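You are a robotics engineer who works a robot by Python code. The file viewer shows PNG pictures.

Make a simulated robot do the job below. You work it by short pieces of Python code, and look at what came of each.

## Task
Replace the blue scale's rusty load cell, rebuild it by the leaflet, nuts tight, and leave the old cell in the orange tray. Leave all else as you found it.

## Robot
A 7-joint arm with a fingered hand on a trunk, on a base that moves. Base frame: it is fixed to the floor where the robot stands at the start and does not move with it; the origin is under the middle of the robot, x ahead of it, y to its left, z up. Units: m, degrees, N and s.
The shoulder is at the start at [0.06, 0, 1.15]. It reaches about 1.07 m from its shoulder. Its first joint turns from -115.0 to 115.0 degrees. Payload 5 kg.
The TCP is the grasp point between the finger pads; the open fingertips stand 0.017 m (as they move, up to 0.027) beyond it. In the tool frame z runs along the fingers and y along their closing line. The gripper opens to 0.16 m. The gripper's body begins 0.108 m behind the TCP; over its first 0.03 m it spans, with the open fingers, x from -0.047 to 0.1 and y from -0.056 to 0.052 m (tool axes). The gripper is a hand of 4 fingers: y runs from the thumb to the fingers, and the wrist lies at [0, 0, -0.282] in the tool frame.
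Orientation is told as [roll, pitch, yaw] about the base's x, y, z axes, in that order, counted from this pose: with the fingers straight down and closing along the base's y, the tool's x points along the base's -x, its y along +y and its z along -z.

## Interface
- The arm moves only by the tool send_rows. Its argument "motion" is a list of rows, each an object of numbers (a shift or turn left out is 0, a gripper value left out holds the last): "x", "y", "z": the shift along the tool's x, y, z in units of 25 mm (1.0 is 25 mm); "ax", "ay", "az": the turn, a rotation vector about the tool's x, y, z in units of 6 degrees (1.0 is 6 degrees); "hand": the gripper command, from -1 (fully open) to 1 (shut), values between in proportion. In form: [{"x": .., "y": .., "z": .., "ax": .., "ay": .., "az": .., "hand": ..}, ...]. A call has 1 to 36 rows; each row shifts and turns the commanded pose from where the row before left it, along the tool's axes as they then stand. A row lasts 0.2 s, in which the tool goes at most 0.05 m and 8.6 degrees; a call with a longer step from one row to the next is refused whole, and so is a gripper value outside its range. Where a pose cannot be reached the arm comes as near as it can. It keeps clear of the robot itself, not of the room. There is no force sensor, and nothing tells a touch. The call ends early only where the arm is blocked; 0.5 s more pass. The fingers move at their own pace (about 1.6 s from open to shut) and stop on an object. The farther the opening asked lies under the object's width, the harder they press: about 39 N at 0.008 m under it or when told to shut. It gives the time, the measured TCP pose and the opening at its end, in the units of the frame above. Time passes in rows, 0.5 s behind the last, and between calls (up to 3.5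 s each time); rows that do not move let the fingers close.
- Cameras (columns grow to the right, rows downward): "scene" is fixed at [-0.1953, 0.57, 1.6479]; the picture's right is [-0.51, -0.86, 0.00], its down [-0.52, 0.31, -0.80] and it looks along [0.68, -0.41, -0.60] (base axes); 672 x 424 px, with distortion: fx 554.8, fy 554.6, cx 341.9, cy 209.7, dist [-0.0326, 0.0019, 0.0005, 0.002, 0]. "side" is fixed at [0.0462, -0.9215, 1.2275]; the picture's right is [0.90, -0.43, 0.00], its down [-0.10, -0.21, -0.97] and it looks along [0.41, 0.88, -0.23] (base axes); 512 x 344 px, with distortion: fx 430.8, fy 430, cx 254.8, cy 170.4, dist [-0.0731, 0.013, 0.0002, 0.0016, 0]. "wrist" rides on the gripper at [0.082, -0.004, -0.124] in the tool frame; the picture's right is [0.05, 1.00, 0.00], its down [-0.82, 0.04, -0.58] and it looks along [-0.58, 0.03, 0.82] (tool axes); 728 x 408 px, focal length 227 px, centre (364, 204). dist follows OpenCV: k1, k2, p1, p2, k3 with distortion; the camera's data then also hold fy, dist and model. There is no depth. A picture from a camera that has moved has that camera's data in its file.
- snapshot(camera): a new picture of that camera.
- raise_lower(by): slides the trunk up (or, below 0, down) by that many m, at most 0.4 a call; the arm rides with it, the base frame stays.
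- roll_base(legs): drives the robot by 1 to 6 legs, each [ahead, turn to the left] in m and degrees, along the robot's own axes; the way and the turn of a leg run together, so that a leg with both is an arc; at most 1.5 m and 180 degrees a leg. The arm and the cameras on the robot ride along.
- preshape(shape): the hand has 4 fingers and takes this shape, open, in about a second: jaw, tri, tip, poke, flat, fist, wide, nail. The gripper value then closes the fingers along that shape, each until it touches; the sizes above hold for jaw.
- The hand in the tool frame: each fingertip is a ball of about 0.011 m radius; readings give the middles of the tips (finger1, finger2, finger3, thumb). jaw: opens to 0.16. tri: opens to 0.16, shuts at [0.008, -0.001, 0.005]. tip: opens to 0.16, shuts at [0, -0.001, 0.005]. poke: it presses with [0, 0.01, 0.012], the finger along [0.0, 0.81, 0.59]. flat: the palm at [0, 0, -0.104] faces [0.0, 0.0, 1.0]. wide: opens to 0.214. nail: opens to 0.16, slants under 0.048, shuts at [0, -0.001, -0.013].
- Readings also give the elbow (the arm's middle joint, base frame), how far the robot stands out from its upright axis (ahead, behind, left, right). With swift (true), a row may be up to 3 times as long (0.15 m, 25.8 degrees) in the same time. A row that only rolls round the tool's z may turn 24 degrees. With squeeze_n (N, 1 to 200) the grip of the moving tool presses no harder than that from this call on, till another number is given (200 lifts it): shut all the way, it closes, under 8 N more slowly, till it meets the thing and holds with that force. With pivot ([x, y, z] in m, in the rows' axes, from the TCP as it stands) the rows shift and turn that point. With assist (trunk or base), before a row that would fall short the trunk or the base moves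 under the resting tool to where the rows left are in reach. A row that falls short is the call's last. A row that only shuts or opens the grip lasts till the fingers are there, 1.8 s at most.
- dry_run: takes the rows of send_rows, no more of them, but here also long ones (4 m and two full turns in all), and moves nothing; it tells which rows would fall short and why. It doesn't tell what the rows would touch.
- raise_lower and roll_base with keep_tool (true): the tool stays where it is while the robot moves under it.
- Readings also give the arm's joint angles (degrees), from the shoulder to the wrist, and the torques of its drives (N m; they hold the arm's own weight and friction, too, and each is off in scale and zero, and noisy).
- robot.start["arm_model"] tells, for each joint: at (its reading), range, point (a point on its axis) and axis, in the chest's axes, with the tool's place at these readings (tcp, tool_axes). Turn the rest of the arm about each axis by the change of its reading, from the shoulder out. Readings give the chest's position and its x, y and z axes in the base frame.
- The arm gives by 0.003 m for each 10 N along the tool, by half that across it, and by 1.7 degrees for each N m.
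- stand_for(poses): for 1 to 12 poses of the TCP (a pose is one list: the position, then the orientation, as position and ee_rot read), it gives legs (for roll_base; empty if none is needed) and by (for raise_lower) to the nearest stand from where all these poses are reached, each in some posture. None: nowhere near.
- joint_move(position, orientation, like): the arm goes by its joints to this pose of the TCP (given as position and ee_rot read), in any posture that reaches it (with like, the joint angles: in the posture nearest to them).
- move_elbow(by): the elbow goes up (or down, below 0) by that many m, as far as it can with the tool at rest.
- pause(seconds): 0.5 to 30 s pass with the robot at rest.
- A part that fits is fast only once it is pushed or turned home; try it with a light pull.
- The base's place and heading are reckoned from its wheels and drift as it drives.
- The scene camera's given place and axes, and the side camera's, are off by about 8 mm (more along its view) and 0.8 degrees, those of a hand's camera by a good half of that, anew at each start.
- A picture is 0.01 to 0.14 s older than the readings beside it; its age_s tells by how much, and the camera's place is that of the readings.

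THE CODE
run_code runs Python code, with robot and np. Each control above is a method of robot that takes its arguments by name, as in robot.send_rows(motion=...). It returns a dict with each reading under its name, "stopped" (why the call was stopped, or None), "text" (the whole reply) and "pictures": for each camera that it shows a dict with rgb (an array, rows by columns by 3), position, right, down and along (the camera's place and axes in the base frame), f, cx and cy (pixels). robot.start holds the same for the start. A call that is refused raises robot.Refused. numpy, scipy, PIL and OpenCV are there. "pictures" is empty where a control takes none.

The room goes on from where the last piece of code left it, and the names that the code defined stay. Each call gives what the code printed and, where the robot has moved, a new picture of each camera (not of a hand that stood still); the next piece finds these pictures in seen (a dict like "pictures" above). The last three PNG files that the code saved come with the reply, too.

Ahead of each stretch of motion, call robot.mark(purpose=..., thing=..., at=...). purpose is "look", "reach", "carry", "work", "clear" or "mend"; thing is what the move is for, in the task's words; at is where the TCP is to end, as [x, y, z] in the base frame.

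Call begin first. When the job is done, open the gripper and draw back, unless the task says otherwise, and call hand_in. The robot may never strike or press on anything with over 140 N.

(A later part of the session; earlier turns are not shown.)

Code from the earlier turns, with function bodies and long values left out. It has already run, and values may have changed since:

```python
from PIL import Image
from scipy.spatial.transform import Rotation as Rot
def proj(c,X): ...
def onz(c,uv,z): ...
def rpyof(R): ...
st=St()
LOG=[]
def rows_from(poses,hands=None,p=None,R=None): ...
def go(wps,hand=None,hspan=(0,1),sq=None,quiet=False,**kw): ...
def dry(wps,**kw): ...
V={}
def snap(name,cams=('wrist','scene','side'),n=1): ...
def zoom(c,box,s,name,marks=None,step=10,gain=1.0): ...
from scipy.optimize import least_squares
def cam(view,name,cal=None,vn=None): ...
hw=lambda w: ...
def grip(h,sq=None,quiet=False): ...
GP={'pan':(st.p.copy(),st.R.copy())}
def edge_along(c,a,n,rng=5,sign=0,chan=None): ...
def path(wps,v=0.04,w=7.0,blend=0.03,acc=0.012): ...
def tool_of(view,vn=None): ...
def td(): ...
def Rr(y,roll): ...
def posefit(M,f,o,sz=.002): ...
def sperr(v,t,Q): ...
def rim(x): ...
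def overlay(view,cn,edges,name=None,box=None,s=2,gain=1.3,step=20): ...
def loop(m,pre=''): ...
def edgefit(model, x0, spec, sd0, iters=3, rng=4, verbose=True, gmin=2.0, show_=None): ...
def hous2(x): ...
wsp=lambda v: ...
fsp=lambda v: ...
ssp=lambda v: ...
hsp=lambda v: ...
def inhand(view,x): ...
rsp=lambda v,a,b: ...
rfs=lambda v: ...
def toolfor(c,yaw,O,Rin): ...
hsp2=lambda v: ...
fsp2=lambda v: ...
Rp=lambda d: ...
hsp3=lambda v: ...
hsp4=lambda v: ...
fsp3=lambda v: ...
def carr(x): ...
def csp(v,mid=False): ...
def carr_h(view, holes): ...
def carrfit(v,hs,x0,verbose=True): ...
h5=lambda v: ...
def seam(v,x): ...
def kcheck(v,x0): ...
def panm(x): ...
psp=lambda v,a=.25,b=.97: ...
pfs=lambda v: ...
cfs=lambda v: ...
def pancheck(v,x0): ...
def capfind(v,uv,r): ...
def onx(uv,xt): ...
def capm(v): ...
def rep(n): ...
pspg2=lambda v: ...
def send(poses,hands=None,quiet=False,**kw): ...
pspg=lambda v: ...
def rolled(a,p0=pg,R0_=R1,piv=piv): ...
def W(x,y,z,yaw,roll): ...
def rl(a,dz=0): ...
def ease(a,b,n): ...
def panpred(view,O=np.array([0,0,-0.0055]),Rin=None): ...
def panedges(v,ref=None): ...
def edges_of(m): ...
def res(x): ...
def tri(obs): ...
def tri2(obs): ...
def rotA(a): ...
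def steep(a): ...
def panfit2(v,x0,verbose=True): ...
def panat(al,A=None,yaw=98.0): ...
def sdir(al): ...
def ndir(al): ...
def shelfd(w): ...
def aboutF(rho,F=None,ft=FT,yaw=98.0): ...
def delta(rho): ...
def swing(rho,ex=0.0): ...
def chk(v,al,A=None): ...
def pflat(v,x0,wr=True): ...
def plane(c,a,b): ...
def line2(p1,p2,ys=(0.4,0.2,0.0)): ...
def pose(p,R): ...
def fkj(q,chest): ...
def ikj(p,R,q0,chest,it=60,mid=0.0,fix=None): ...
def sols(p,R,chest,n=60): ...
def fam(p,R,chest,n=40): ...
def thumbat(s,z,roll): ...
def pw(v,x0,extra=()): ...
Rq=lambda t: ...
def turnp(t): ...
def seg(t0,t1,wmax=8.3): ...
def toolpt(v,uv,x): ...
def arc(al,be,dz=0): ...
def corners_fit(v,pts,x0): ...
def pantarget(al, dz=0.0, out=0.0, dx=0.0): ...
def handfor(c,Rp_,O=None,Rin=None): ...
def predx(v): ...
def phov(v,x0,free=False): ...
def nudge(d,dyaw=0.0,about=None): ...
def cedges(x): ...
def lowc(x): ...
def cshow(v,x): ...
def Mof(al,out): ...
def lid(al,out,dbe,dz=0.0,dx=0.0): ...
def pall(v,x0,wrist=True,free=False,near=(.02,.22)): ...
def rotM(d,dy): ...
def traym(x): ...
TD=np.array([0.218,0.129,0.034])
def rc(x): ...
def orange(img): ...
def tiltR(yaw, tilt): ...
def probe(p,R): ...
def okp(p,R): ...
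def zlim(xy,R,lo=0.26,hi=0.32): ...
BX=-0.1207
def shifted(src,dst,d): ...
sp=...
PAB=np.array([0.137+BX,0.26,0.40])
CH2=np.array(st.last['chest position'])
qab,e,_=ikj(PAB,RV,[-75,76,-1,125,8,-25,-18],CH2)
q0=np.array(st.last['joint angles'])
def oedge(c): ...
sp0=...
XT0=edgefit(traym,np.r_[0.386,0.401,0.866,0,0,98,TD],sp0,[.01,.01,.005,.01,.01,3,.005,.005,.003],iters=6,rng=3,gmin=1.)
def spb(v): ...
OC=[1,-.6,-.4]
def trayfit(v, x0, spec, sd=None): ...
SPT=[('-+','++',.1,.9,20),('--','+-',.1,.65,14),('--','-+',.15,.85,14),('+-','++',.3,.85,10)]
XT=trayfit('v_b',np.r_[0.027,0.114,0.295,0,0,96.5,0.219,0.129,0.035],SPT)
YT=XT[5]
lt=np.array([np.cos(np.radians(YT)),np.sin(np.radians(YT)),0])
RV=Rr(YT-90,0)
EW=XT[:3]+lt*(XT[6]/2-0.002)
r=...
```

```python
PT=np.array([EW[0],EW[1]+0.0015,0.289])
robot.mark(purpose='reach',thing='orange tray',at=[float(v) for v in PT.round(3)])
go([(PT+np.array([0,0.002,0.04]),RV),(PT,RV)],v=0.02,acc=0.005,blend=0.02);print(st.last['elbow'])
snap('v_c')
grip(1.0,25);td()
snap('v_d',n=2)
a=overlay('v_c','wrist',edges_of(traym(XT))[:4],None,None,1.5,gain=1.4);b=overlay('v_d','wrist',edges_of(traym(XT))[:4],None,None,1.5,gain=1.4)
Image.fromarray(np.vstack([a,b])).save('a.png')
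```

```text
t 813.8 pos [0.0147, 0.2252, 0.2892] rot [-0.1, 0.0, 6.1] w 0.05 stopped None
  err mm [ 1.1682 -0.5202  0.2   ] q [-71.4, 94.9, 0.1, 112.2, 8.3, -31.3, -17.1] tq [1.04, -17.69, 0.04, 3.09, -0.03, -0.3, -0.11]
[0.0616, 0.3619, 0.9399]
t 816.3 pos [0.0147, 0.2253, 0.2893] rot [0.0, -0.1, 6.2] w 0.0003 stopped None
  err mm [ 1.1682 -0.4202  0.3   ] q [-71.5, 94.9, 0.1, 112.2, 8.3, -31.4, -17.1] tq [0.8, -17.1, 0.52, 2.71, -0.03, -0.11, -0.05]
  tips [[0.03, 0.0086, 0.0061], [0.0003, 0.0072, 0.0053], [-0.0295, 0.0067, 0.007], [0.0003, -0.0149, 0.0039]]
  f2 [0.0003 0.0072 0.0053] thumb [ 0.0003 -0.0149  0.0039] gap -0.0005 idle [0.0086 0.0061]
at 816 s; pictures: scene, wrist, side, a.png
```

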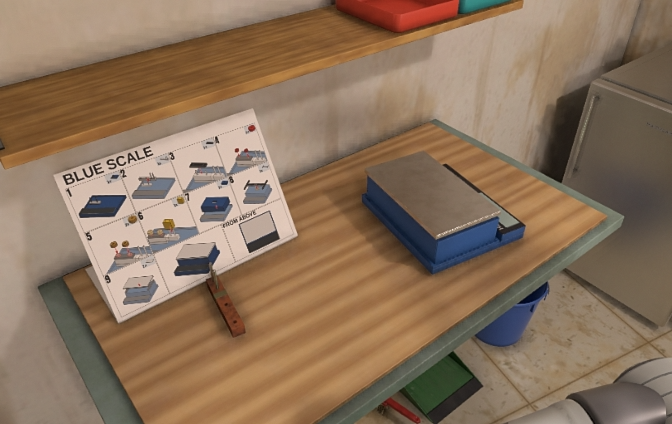

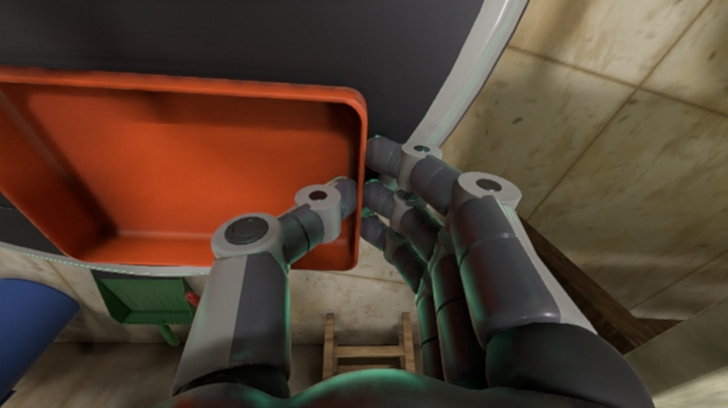

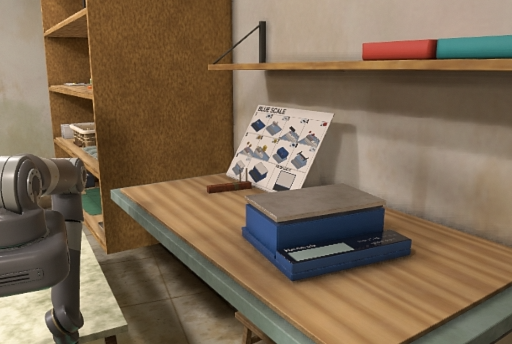

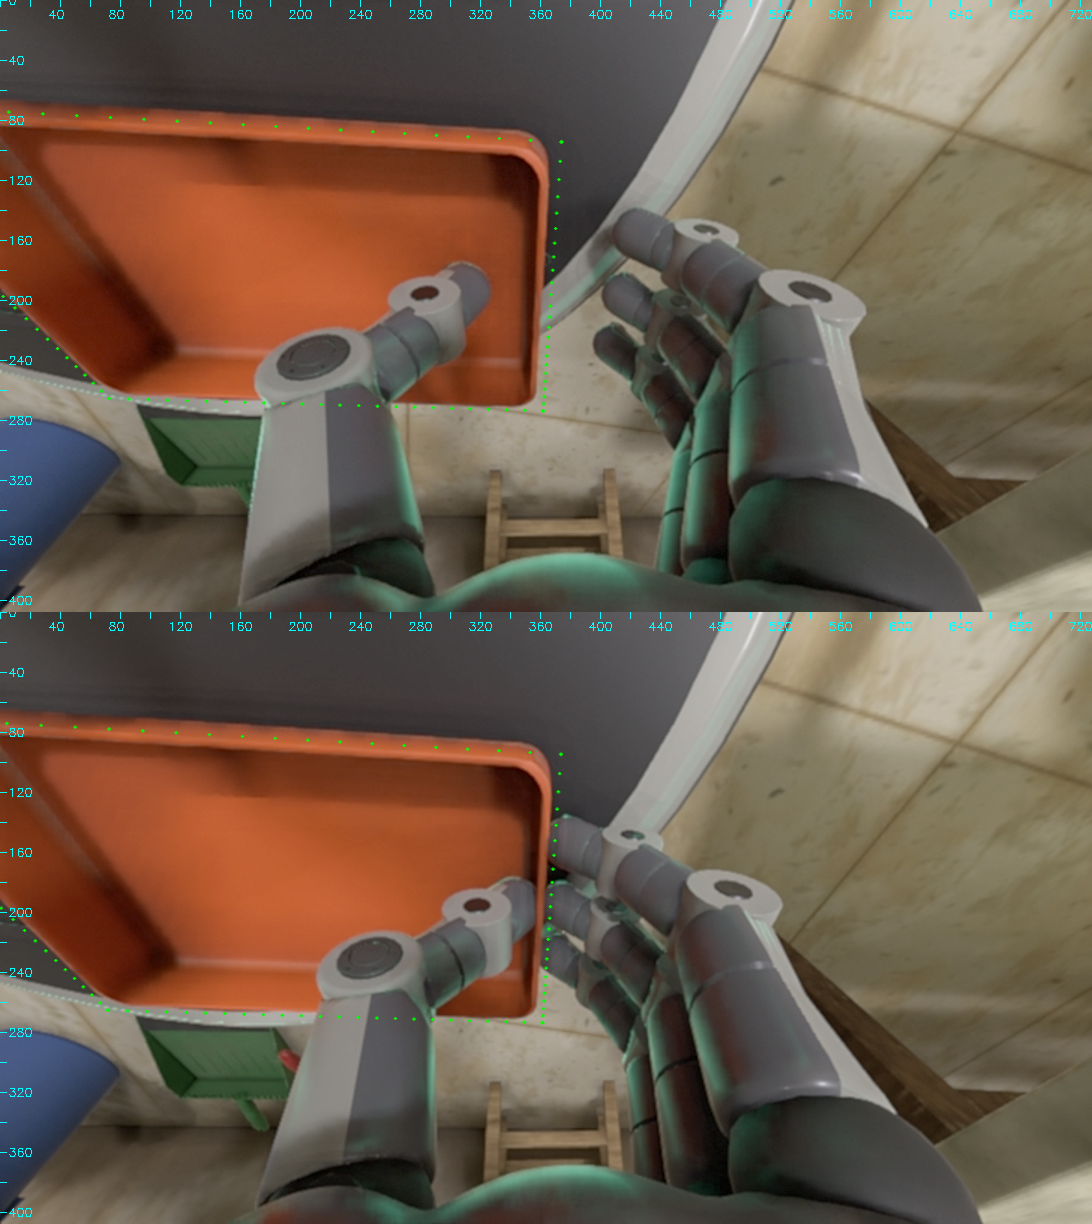

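```python
robot.mark(purpose='carry',thing='orange tray',at=[0.372,0.508,0.858])
PAB2=np.array([0.0165,0.27,0.40])
go([(PT+np.array([0,0.002,0.04]),RV),(PAB2,RV)],v=0.02,acc=0.004,blend=0.025);td();print(st.last['elbow'])
snap('v_e',n=3)
p,R=tool_of('v_e');pd_,Rd=tool_of('v_d')
SPG=[('-+','++',.25,.9,20),('--','+-',.1,.45,12),('--','+-',.86,.92,3),('--','-+',.05,.3,8),('+-','++',.05,.2,4),('+-','++',.78,.88,4)]
XTd=trayfit('v_d',np.r_[0.024,0.114,0.297,0,0,96.3,0.219,0.129,0.035],SPG,[.02,.02,.03,.01,.01,5,1e-5,1e-5,1e-5])
Od,Rid=inhand('v_d',XTd);x0=np.r_[p+R@Od,Rot.from_matrix(R@Rid).as_euler('xyz',degrees=True),XTd[6:]]
XTe=trayfit('v_e',x0,SPG,[.005,.005,.01,1,4,2,1e-5,1e-5,1e-5]);print(Od*1000,inhand('v_e',XTe)[0]*1000)
overlay('v_e','wrist',edges_of(traym(XTe))[:4],'a.png',None,1.8,gain=1.4);
```

```text
t 818.8 pos [0.0175, 0.2707, 0.3997] rot [0.1, -0.1, 6.1] w 0.0008 stopped None
  err mm [ 1.   0.7 -0.3] q [-73.1, 76.6, 0.7, 124.5, 7.9, -24.6, -18.3] tq [0.83, -18.49, 0.29, 2.24, 0.06, 0.01, -0.08]
  f2 [0.0003 0.0072 0.0053] thumb [-0.0002 -0.0135  0.003 ] gap -0.0019 idle [0.0079 0.0051]
[0.0508, 0.3685, 1.0636]
[ 0.023   0.1148  0.2969 -0.0044 -0.012  96.0746  0.219   0.129   0.035 ] 50 1.24
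[ 0.021   0.1594  0.4068 -2.1341  1.2262 93.4208  0.219   0.129   0.035 ] 34 0.85
[   3.4464 -110.9475   -7.6269] [   7.9456 -111.4019   -7.4436]
at 819 s; pictures: scene, wrist, side, a.png
```

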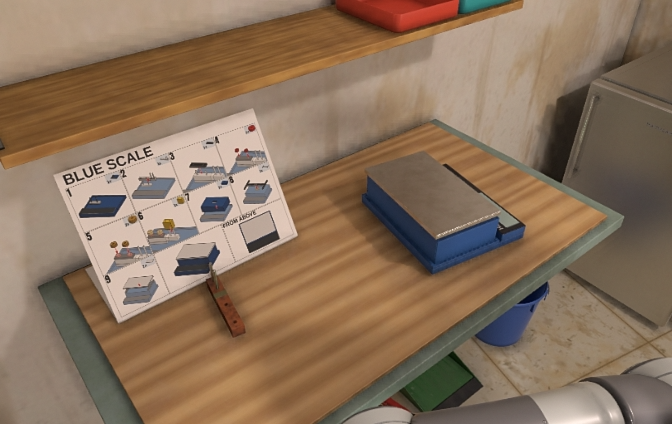

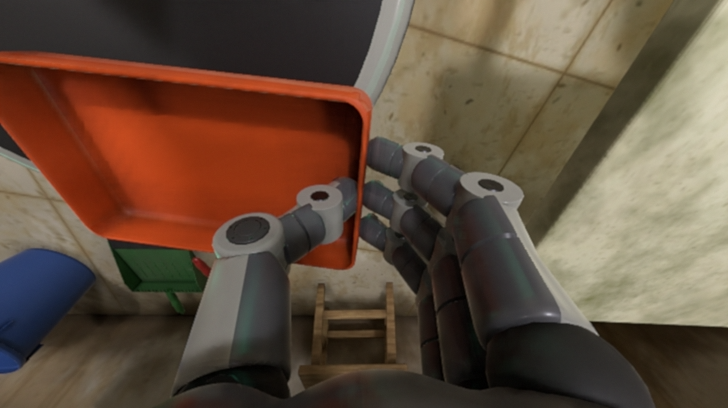

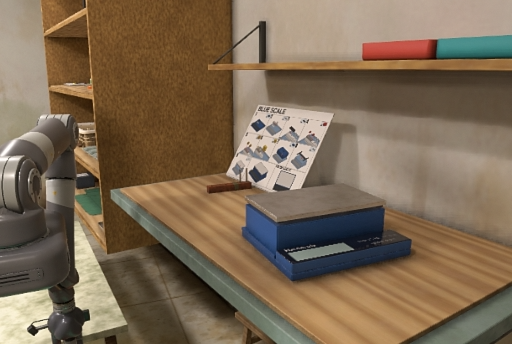

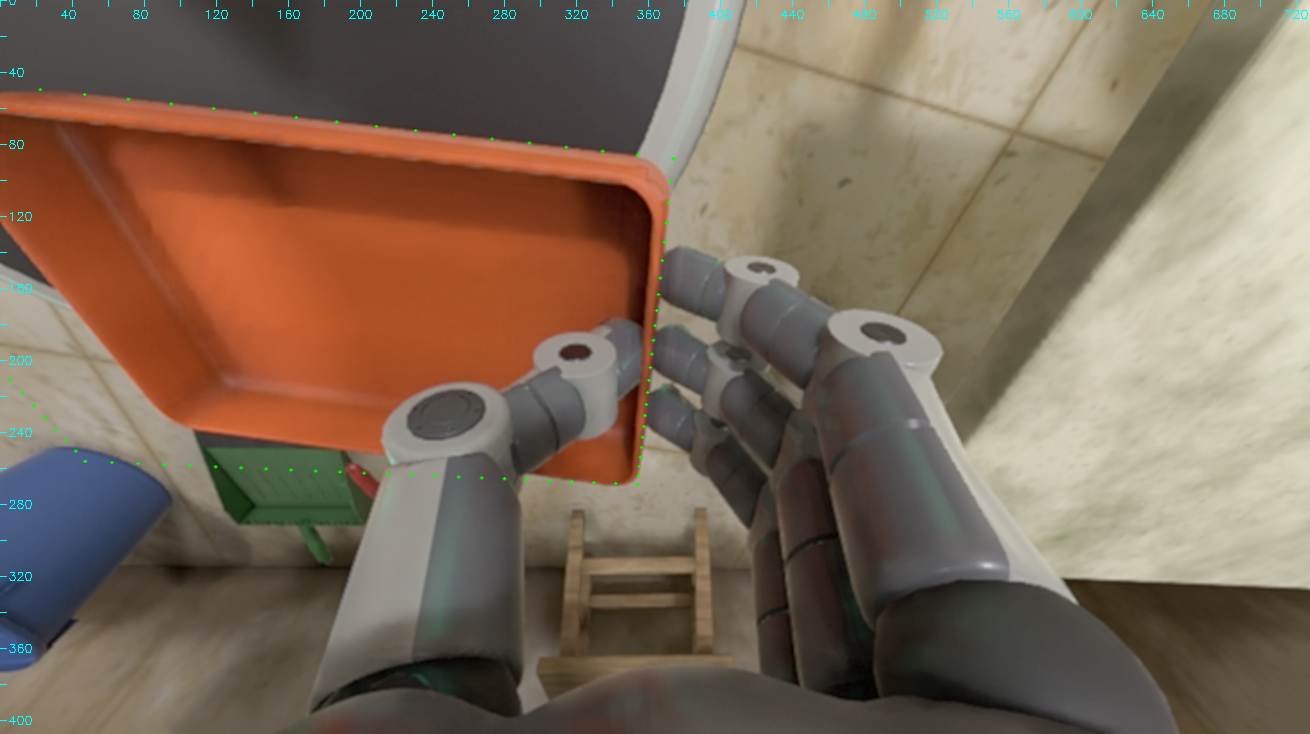

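```python
def trayinit(v,pitch,yaw_off=0,depth=0.0076):
    p,R=tool_of(v);yaw=rpyof(R)[2]+90+yaw_off;Rt=Rot.from_euler('xyz',[0,pitch,yaw],degrees=True).as_matrix()
    e=p+R@np.array([0.003,-0.0015,-depth]);return np.r_[e-Rt[:,0]*0.1095,0,pitch,yaw,0.219,0.129,0.035]
XTe=trayfit('v_e',trayinit('v_e',-8,-2),SPG,[.005,.005,.01,1,4,2,1e-5,1e-5,1e-5])
overlay('v_e','wrist',edges_of(traym(XTe))[:4],'a.png',None,1.8,gain=1.4)
p,R=tool_of('v_e');Rt=Rot.from_euler('xyz',XTe[3:6],degrees=True).as_matrix();print(((p+V['v_e']['tips']@R.T-XTe[:3])@Rt*1000).round(1))
OT,RT=inhand('v_e',XTe);print(OT*1000)
```

```text
[ 0.0232  0.1603  0.3922 -5.0556 -6.0524 94.3846  0.219   0.129   0.035 ] 51 0.79
[[117.4  28.7  -7.6]
 [117.6  -0.9 -10.4]
 [117.3 -31.4 -13.3]
 [ 97.2  -2.4  -6.1]]
[   5.694  -110.6953    7.1346]
at 819 s; pictures: a.png
```

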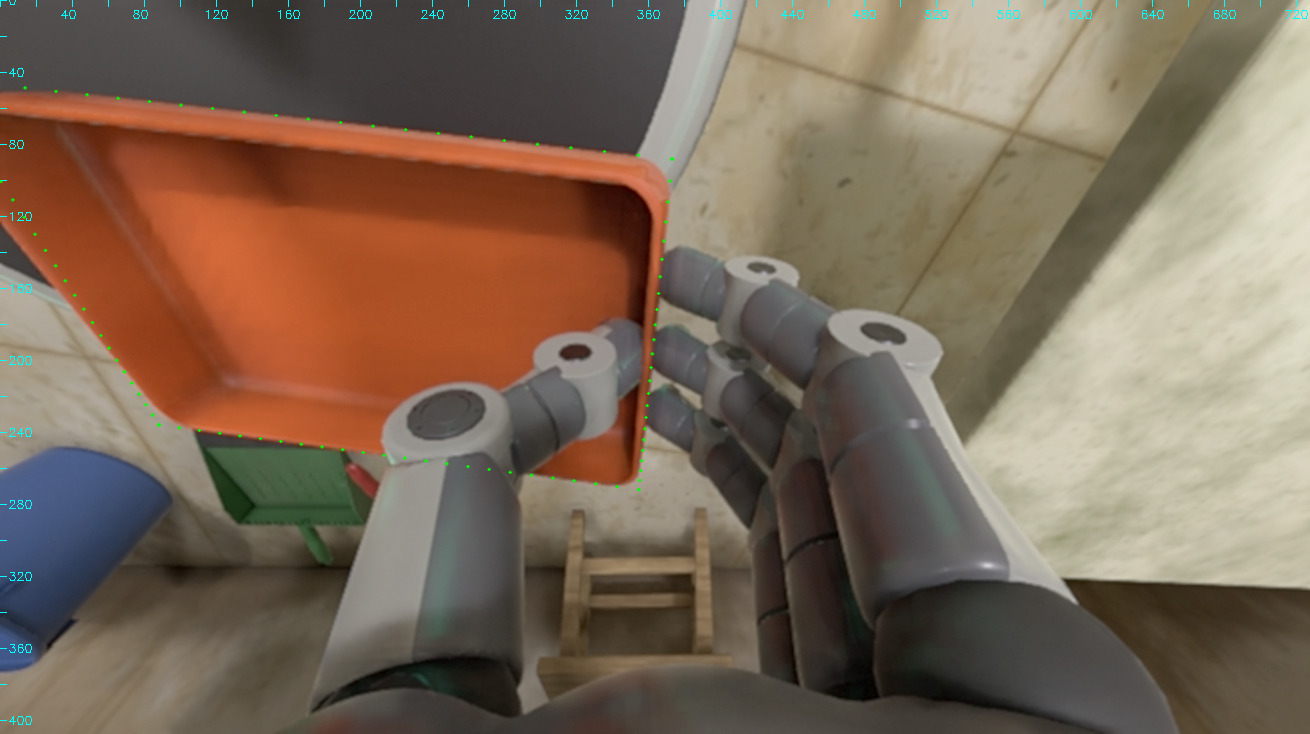

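```python
PTOP=np.array([0.10,0.48,0.93]);RTOP=Rr(9.0,0)
qt,e,_=ikj(PTOP,RTOP,[-68,15,0,108,-17,68,-45],CH2);print(qt.round(1),e)
q0=np.array(st.last['joint angles'])
for t in np.linspace(0,1,9):
    f,F,_,ps=fkj(q0+(qt-q0)*t,CH2);m=traym(np.r_[f+F@OT,Rot.from_matrix(F@RT).as_euler('xyz',degrees=True),XTe[6:]]);P=np.array(list(m.values()))
    print('%.2f'%t,f.round(3),'z',F[:,2].round(2),'tray min',P.min(0).round(3),'max',P.max(0).round(3))
r=robot.joint_move(position=[float(v) for v in PTOP],orientation=[float(v) for v in rpyof(RTOP)],like=[float(v) for v in qt]);print(r['text']);LOG.append(r);st.last=r
st.p=PTOP.copy();st.R=RTOP.copy()
snap('v_f',n=3)
```

```text
[-70.2  15.9   1.5 103.7 -20.1  71.  -46.8] 6.684172581422845e-06
0.00 [0.016 0.272 0.399] z [-0.  0. -1.] tray min [-0.05   0.048  0.34 ] max [0.098 0.278 0.409]
0.12 [0.032 0.328 0.437] z [-0.01  0.   -1.  ] tray min [-0.034  0.104  0.378] max [0.116 0.335 0.446]
0.25 [0.048 0.378 0.486] z [-0.01  0.   -1.  ] tray min [-0.018  0.153  0.427] max [0.135 0.386 0.494]
0.38 [0.064 0.421 0.544] z [-0.02 -0.   -1.  ] tray min [-0.002  0.195  0.486] max [0.153 0.43  0.553]
0.50 [0.078 0.454 0.611] z [-0.01 -0.   -1.  ] tray min [0.012 0.228 0.553] max [0.17  0.464 0.62 ]
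0.62 [0.089 0.478 0.685] z [-0.01 -0.01 -1.  ] tray min [0.024 0.251 0.628] max [0.184 0.488 0.694]
0.75 [0.098 0.49  0.764] z [-0.   -0.01 -1.  ] tray min [0.032 0.264 0.707] max [0.193 0.5   0.773]
0.88 [0.102 0.491 0.846] z [-0.   -0.01 -1.  ] tray min [0.036 0.264 0.789] max [0.196 0.501 0.856]
1.00 [0.1  0.48 0.93] z [ 0.  0. -1.] tray min [0.034 0.254 0.871] max [0.192 0.489 0.94 ]
clock: 823.0
position: [0.1, 0.4795, 0.9298]
ee_rot: [-0.2, 0.2, 9.0]
gripper_width: 0.0008
shape: wide
fingertips: [[0.03, 0.0079, 0.0051], [0.0003, 0.0072, 0.0053], [-0.0304, 0.006, 0.0056], [-0.0002, -0.0135, 0.003]]
joint angles: [-68.7, 16.2, 3.4, 103.5, -20.7, 71.3, -46.4]
joint torques: [0.48, -17.24, 0.44, -7.93, -0.07, 0.09, -0.01]
elbow: [-0.0084, 0.1384, 1.3733]
trunk travel left (down, up): [-0.619, 0.371]
robot x, y, heading: [-0.1249, 0.0001, -0.2]
stands out: [0.302, 0.302, 0.547, 0.345]
chest position: [-0.1209, 0.0009, 1.0108]
chest axes: [[1.0, -0.0013, -0.0001], [0.0013, 1.0, -0.0004], [0.0001, 0.0004, 1.0]]
at 823 s; pictures: scene, wrist, side
```

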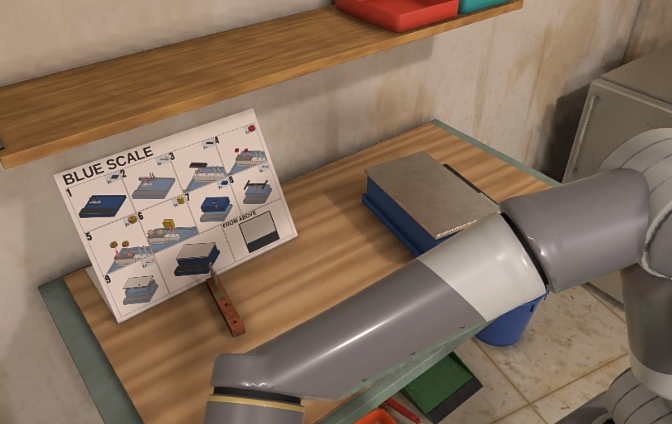

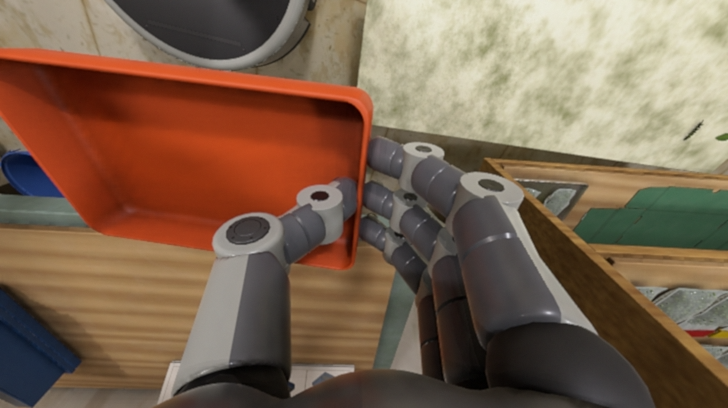

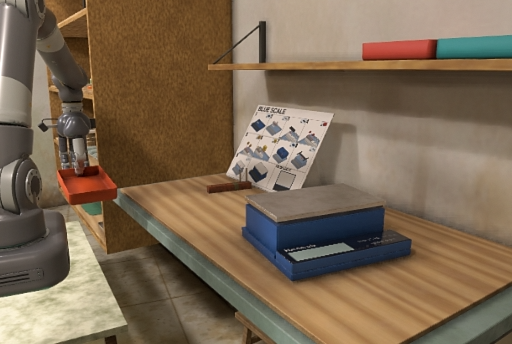

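```python
p,R=tool_of('v_f');x0=np.r_[p+R@OT,Rot.from_matrix(R@RT).as_euler('xyz',degrees=True),XTe[6:]]
XTf=trayfit('v_f',x0,SPG,[.005,.005,.01,2,4,2,1e-5,1e-5,1e-5])
overlay('v_f','wrist',edges_of(traym(XTf))[:4],'a.png',(0,20,420,300),3,gain=1.4)
overlay('v_f','side',edges_of(traym(XTf)),'b.png',(45,145,135,215),10,gain=1.4,step=10)
print(GP['oldpark'])
```

```text
[ 0.1102  0.3697  0.9245 -2.7474 -6.5846 96.7894  0.219   0.129   0.035 ] 51 0.65
(array([0.57 , 0.378, 0.852]), array([[ 0.9991, -0.0419,  0.    ],
       [-0.0419, -0.9991,  0.    ],
       [ 0.    ,  0.    , -1.    ]]))
at 823 s; pictures: a.png, b.png
```

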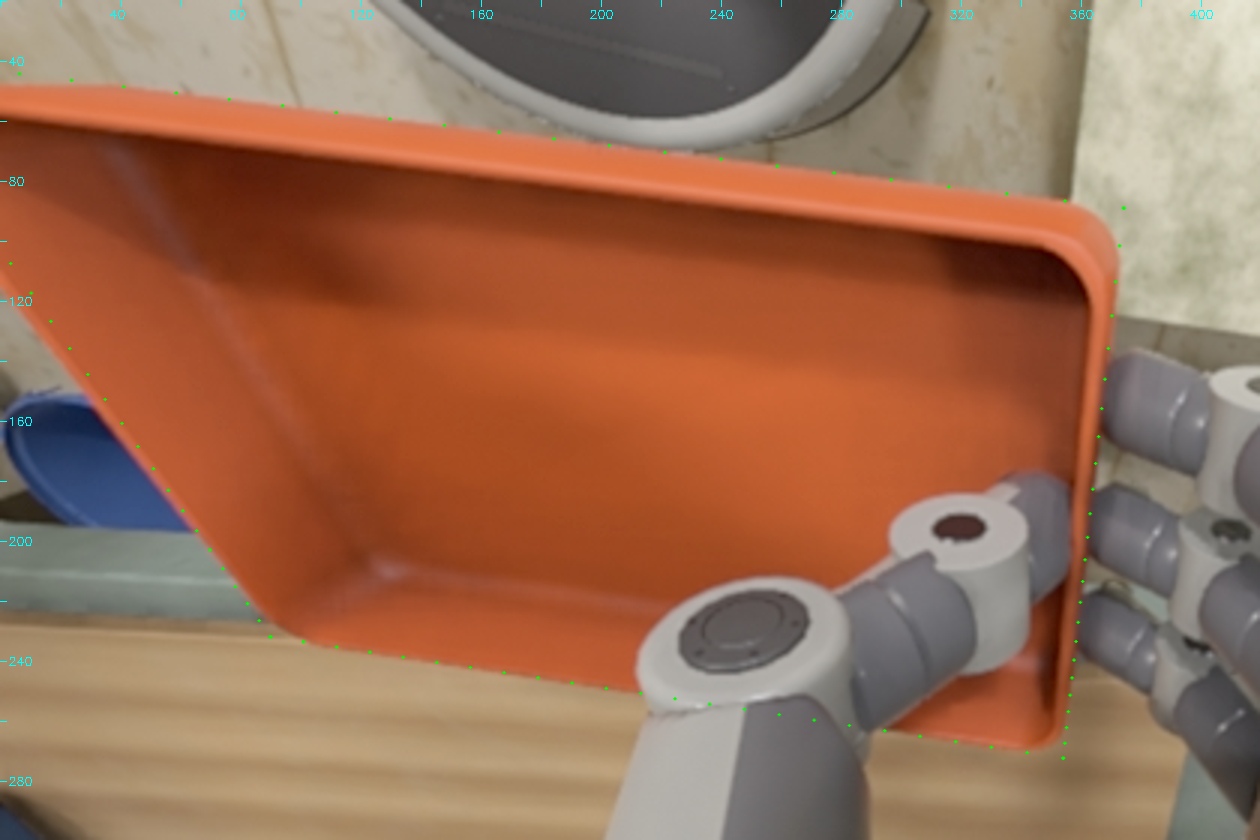

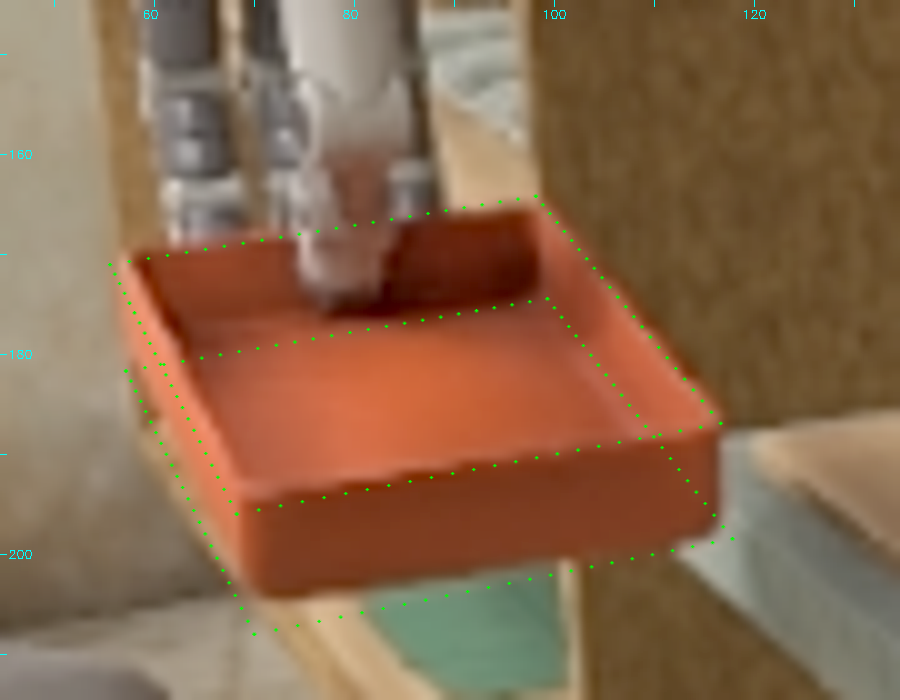

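```python
XTf2=XTf.copy();XTf2[2]+=0.0012;XTf2[3]=-1.0;XTf2[4]=-6.0
OT,RT=inhand('v_f',XTf2)
Rgoal=Rot.from_euler('z',97.9,degrees=True).as_matrix();TP,TR=handfor(np.array([0.3865,0.401,0.867]),Rgoal,OT,RT);print(TP,rpyof(TR))
w=[(np.array([0.30,0.50,0.915]),TR),(TP+np.array([0,0,0.012]),TR)]
cellp=[(TP+np.array([0,0,0.06]),TR),(np.array([0.56,0.385,0.90]),Rr(-2.4,0)),(np.array([0.570,0.378,0.852]),Rr(-2.4,0)),(np.array([0.55,0.378,0.90]),Rr(-2.4,0)),(np.array([0.39,0.40,0.90]),Rr(-82,0)),(np.array([0.39,0.40,0.855]),Rr(-82,0))]
r=dry(w+cellp,v=0.04)
r=dry(w,v=0.035);assert 'every row is in reach' in r['text']
robot.mark(purpose='carry',thing='orange tray',at=[float(v) for v in TP.round(3)])
go(w,v=0.035,acc=0.006,blend=0.05,w=3)
snap('v_g',n=3)
def tfix(v,x0):
    sp=[(v,'scene','--','+-',.1,.5,12),(v,'scene','--','-+',.15,.85,10),(v,'scene','b-+','b++',.1,.5,12),(v,'side','b-+','b++',.15,.85,10),(v,'side','b--','b-+',.15,.85,10),(v,'side','--','+-',.3,.85,10)]
    return edgefit(traym,x0,sp,[.01,.01,.005,1,1,3,1e-5,1e-5,1e-5],iters=6,rng=4,gmin=1.)
x0=np.r_[0.3865,0.401,0.879,0,0,97.9,0.219,0.129,0.035]
a=overlay('v_g','side',edges_of(traym(x0)),None,(130,150,220,215),8,gain=1.4,step=10);Image.fromarray(a).save('a.png')
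overlay('v_g','scene',edges_of(traym(x0)),'b.png',(160,290,345,424),5);
```

```text
[0.3736 0.5108 0.8596] [-6.1311  1.4228 10.1255]
32 every row is in reach
fingertips at the last pose, as now bent (base frame): [[0.394, 0.431, 0.85], [0.397, 0.401, 0.849], [0.4, 0.371, 0.849], [0.376, 0.398, 0.852]]
11 every row is in reach
fingertips at the last pose, as now bent (base frame): [[0.343, 0.513, 0.866], [0.372, 0.517, 0.865], [0.402, 0.521, 0.864], [0.376, 0.497, 0.87]]
t 826.2 pos [0.3746, 0.5096, 0.8714] rot [-5.8, 1.4, 10.3] w 0.0003 stopped None
  err mm [ 1.0281 -1.1824 -0.1967] q [-52.3, 47.0, -2.2, 62.5, -28.7, 89.9, -75.6] tq [0.44, -27.52, -0.56, -7.99, -0.13, -0.02, 0.03]
at 826 s; pictures: scene, wrist, side, a.png, b.png
```

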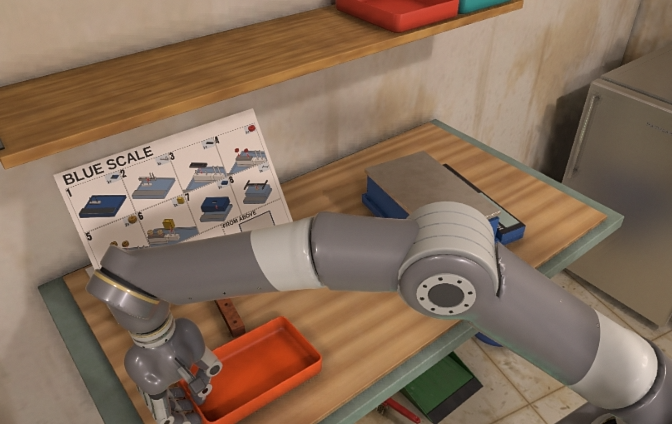

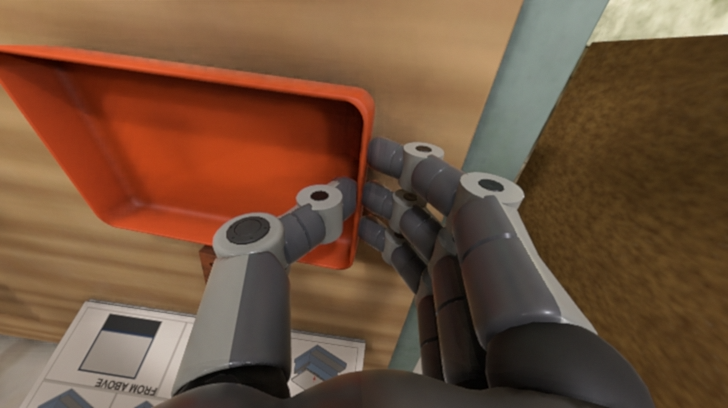

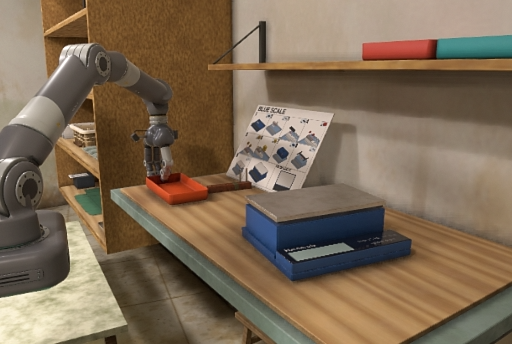

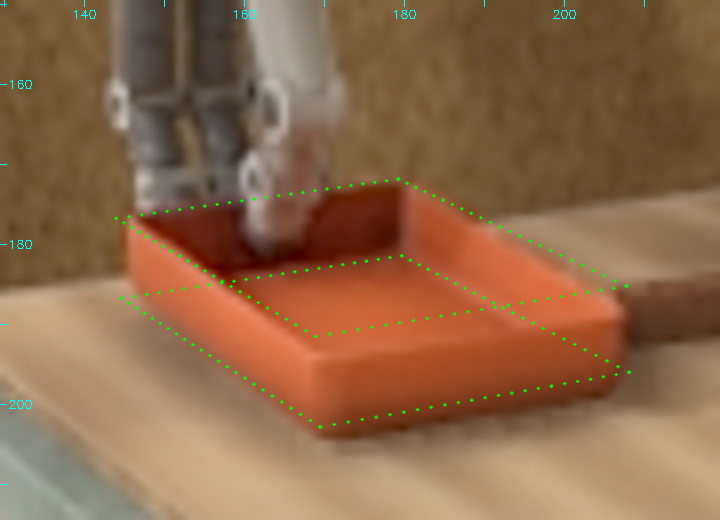

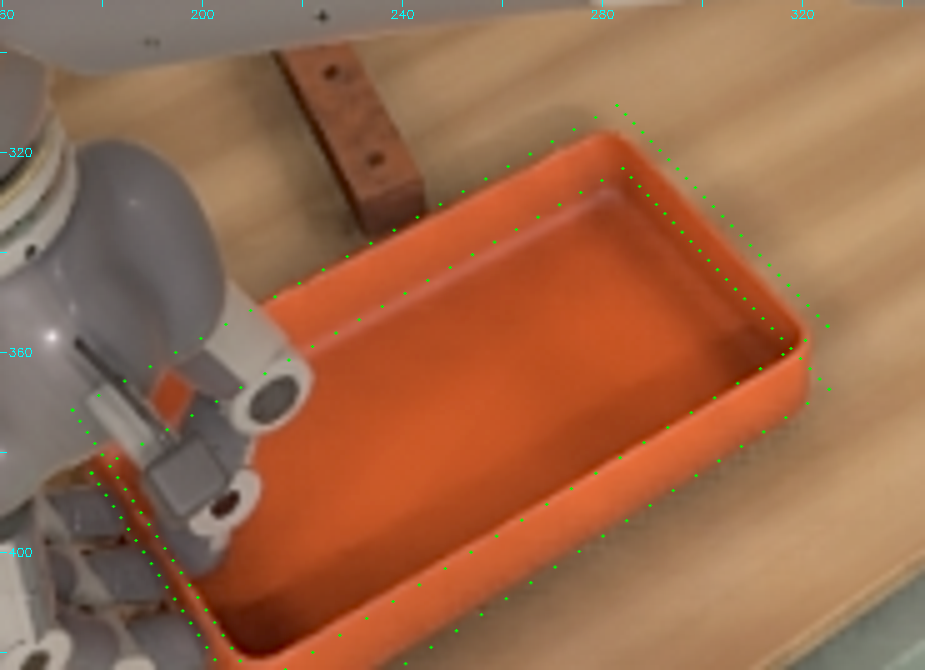

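```python
go([(TP+np.array([-0.0005,-0.001,-0.0005]),TR)],v=0.004)
robot.mark(purpose='clear',thing='orange tray',at=[0.38,0.505,0.90])
grip(hw(0.046),quiet=True)
RC=Rr(-2.4,0)
w=[(st.p+np.array([0,0.003,0.048]),Rr(9,-4)),(np.array([0.47,0.43,0.905]),Rr(3,-1)),(np.array([0.566,0.379,0.888]),RC)]
print(min(shelfd(p_-R_[:,2]*.282) for p_,R_ in path(w,v=0.035,blend=0.012)))
r=dry(w,v=0.035,blend=0.012);assert 'every row is in reach' in r['text']
robot.mark(purpose='reach',thing='old load cell',at=[0.57,0.378,0.852])
go(w,v=0.035,blend=0.012,acc=0.008)
snap('v_h',n=3);td()
zoom(V['v_h']['pics']['wrist'],(150,0,600,330),2.8,'a.png',gain=1.5,step=20)
print({k:(np.round(v[0],4),rpyof(v[1]).round(1)) for k,v in GP.items() if 'old' in k or 'cell' in k})
```

```text
t 827.5 pos [0.3733, 0.5099, 0.8596] rot [-5.9, 1.3, 10.3] w 0.0002 stopped None
  err mm [0.2281 0.1176 0.5033] q [-52.4, 47.4, -2.0, 63.4, -28.2, 88.2, -74.6] tq [1.16, -27.38, -0.91, -8.05, -0.21, 0.22, -0.09]
0.09027394809020271
11 every row is in reach
fingertips at the last pose, as now bent (base frame): [[0.537, 0.413, 0.881], [0.567, 0.412, 0.882], [0.597, 0.41, 0.882], [0.564, 0.343, 0.884]]
t 831.8 pos [0.5653, 0.3785, 0.8897] rot [0.1, 0.1, -2.3] w 0.0454 stopped None
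  err mm [-0.7 -0.5  1.7] q [-33.4, 54.5, -5.4, 46.1, -24.1, 95.3, -87.1] tq [0.14, -28.06, -0.57, -8.13, 0.12, -0.19, 0.02]
  f2 [0.0008 0.0331 0.006 ] thumb [ 0.0004 -0.0364  0.004 ] gap 0.0469 idle [0.0325 0.0067]
{'old': (array([ 0.529 , -0.1208,  0.8818]), array([  0. ,   0. , 177.6])), 'oldpark': (array([0.57 , 0.378, 0.852]), array([  0. ,   0. , 177.6]))}
at 832 s; pictures: scene, wrist, side, a.png
```

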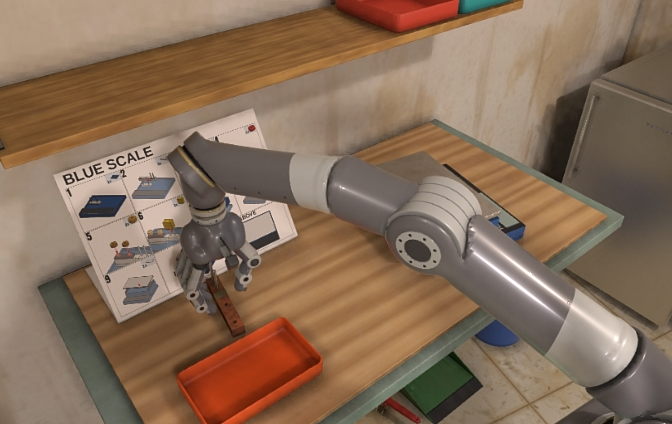

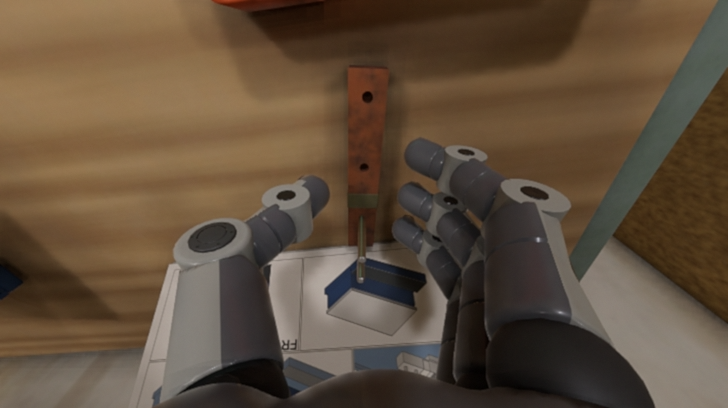

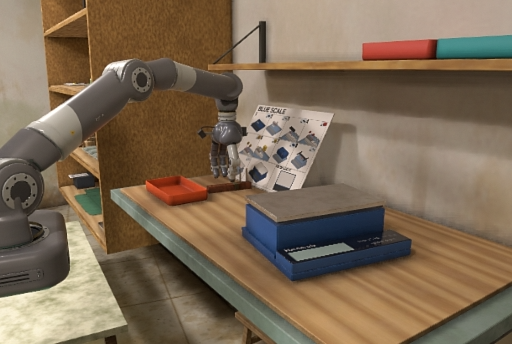

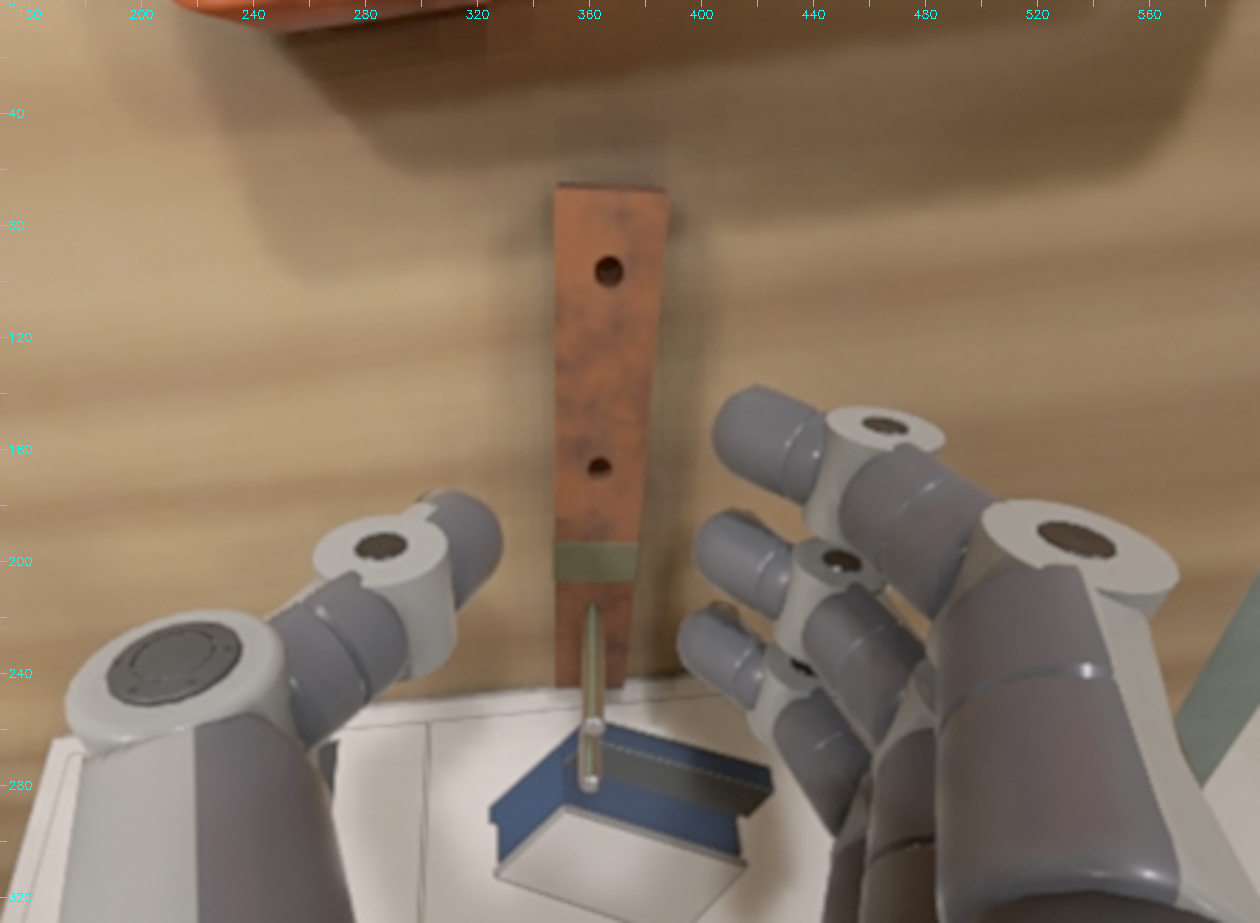

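```python
ch=cam('v_h','wrist');C=np.array([onz(ch,uv,0.853) for uv in [(347.5,66.7),(388.3,68),(348,245),(372,245)]]);print(C.round(4),C.mean(0))
XTg=tfix('v_h',np.r_[0.3865,0.401,0.867,0,0,97.9,0.219,0.129,0.035]);XTs=tfix('s0',np.r_[0.3865,0.401,0.867,0,0,97.9,0.219,0.129,0.035])
cc=C.mean(0);ax_=(C[2]+C[3]-C[0]-C[1]);cy=np.degrees(np.arctan2(ax_[1],ax_[0]));print(cy)
PC=np.array([cc[0]+0.0005,cc[1]+0.001,0.8495]);RC=Rr(cy,0)
go([(PC,RC)],v=0.012,acc=0.005)
grip(1.0,20);td()
snap('v_i',n=2)
robot.mark(purpose='carry',thing='old load cell',at=[0.386,0.401,0.856])
go([(PC+np.array([-0.002,0,0.02]),RC)],v=0.008);td()
snap('v_j',n=2)
a=zoom(V['v_i']['pics']['wrist'],(250,20,500,330),2.6,None,gain=1.5,step=20);b=zoom(V['v_j']['pics']['wrist'],(250,20,500,330),2.6,None,gain=1.5,step=20);Image.fromarray(np.hstack([a,b])).save('a.png')
```

```text
[[0.492  0.3683 0.853 ]
 [0.4923 0.3932 0.853 ]
 [0.644  0.3647 0.853 ]
 [0.6439 0.3885 0.853 ]] [0.568  0.3787 0.853 ]
x [ 0.3913  0.4037  0.8663  1.9435  0.5563 96.5545  0.219   0.129   0.035 ]
   [('sc--|+-', 12, 0.34, 0.14), ('sc--|-+', 10, -0.04, 0.39), ('scb-+|b++', 12, -0.32, 0.26), ('sib-+|b++', 10, 0.32, 0.5), ('sib--|b-+', 10, -0.07, 0.38), ('si--|+-', 10, -0.47, 0.57)]
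x [ 0.3923  0.3993  0.8646  2.2122  0.3476 97.0359  0.219   0.129   0.035 ]
   [('sc--|+-', 12, 0.22, 0.11), ('sc--|-+', 10, -0.0, 0.12), ('scb-+|b++', 12, -0.26, 0.34), ('sib-+|b++', 10, 0.4, 0.23), ('sib--|b-+', 10, -0.28, 1.2), ('si--|+-', 10, -0.31, 0.47)]
-1.5748729570827062
t 833.1 pos [0.5686, 0.3801, 0.8511] rot [0.1, 0.1, -1.9] w 0.0456 stopped None
  err mm [0.06   0.4157 1.6   ] q [-33.0, 56.7, -4.6, 47.6, -22.6, 90.5, -85.5] tq [1.25, -27.3, -0.88, -8.03, 0.02, -0.32, -0.08]
t 833.8 pos [0.5697, 0.3787, 0.8503] rot [0.0, 0.1, -2.0] w 0.0321 stopped None
  err mm [ 1.16   -0.9843  0.8   ] q [-33.0, 56.7, -4.7, 47.6, -22.7, 90.5, -85.5] tq [0.54, -27.08, -0.41, -7.31, 0.12, -0.02, -0.05]
  tips [[0.0295, 0.0259, 0.0069], [-0.0004, 0.0259, 0.0059], [-0.0304, 0.0256, 0.0052], [0.0005, -0.0301, 0.0038]]
  f2 [-0.0004  0.0259  0.0059] thumb [ 0.0005 -0.0301  0.0038] gap 0.0334 idle [0.0259 0.0069]
t 834.9 pos [0.5663, 0.3797, 0.8696] rot [0.0, 0.0, -1.9] w 0.014 stopped None
  err mm [-0.24    0.0157  0.1   ] q [-33.2, 55.5, -4.8, 47.1, -23.6, 92.7, -86.3] tq [0.64, -29.01, -1.55, -7.95, -0.01, 0.01, -0.09]
  f2 [-0.0002  0.0117  0.0042] thumb [ 0.     -0.0084 -0.0022] gap -0.0025 idle [0.0113 0.0032]
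at 835 s; pictures: scene, wrist, side, a.png
```

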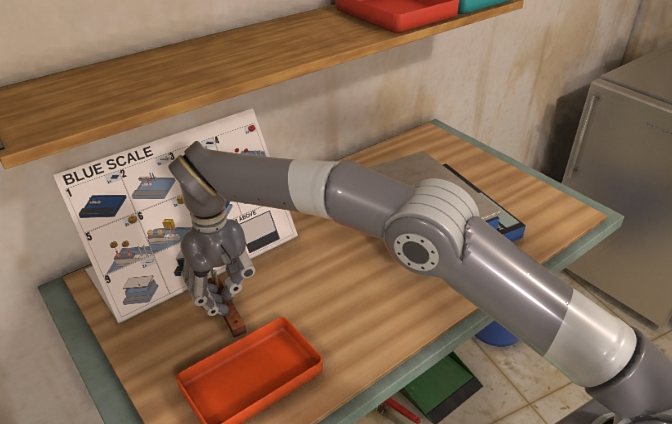

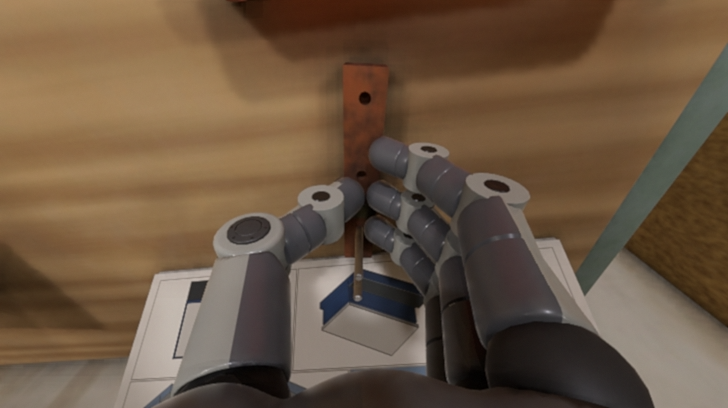

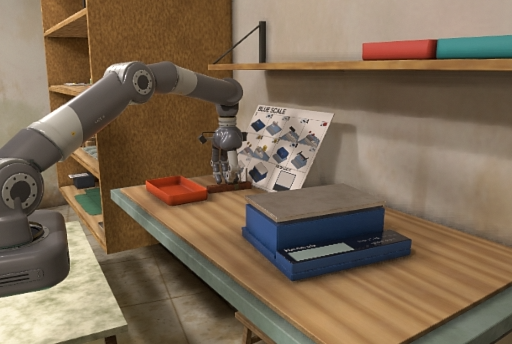

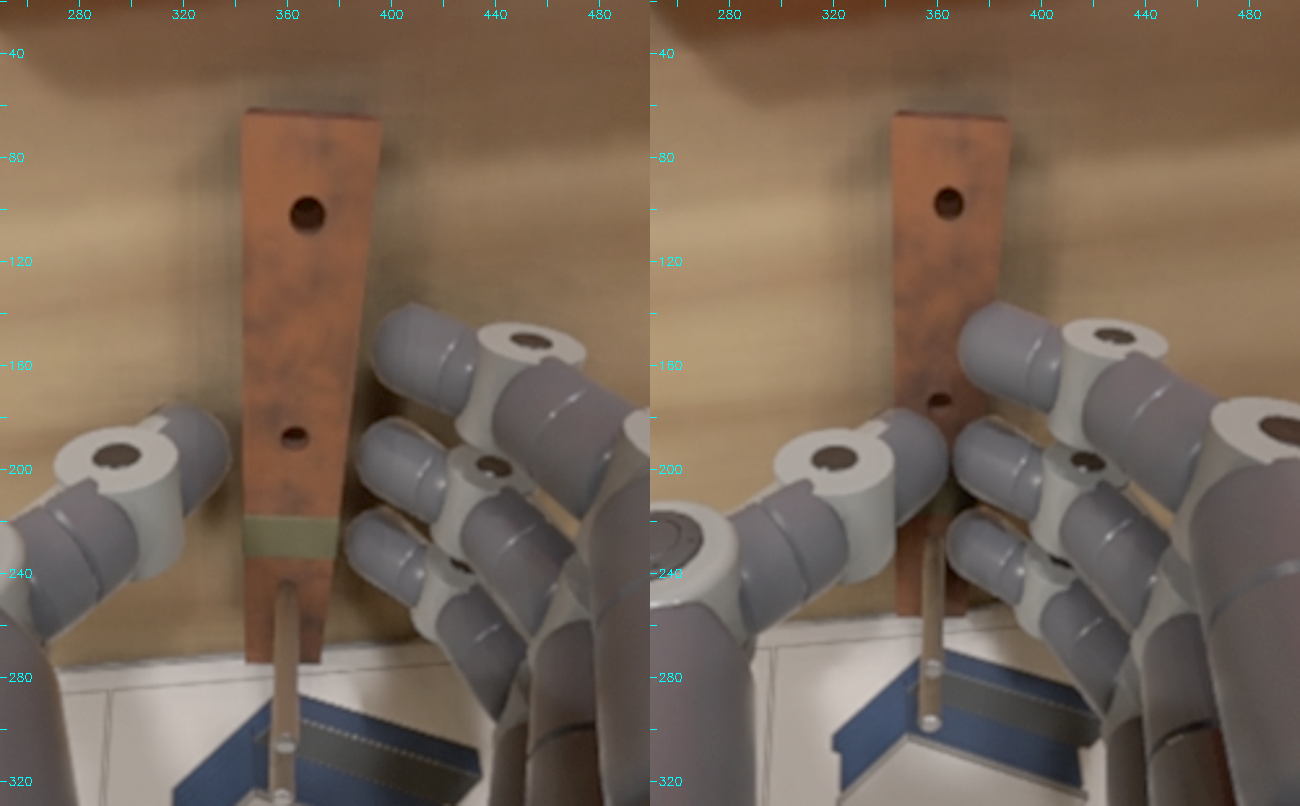

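```python
robot.mark(purpose='mend',thing='old load cell',at=[0.5685,0.379,0.852])
grip(hw(0.044),quiet=True);td()
PC=np.array([0.5685,0.3787,0.8512])
go([(PC,RC)],v=0.008,acc=0.005)
send([(PC,RC)]*5,[1.0]*5,squeeze_n=20);td()
snap('v_k',n=2)
zoom(V['v_k']['pics']['wrist'],(250,20,500,330),2.6,'a.png',gain=1.5,step=20);
```

```text
f2 [0.0004 0.0332 0.0066] thumb [-0.0006 -0.035   0.0039] gap 0.0456 idle [0.0325 0.0063]
t 837.2 pos [0.5683, 0.3782, 0.8498] rot [0.0, 0.1, -1.9] w 0.0447 stopped None
  err mm [-0.2 -0.5 -1.4] q [-32.9, 56.3, -4.4, 48.4, -22.7, 90.0, -85.4] tq [1.3, -28.63, -0.73, -7.64, 0.07, -0.25, 0.02]
t 838.7 pos [0.5678, 0.3791, 0.852] rot [0.0, 0.0, -1.9] w 0.0218 stopped None
  err mm [-0.7  0.4  0.8] q [-33.0, 56.3, -4.4, 48.2, -22.8, 90.2, -85.4] tq [1.8, -27.6, -0.51, -7.45, 0.02, -0.13, -0.03]
  f2 [-0.0004  0.0191  0.0065] thumb [-0.0001 -0.0247  0.0039] gap 0.0212 idle [0.0209 0.0057]
at 839 s; pictures: scene, wrist, side, a.png
```

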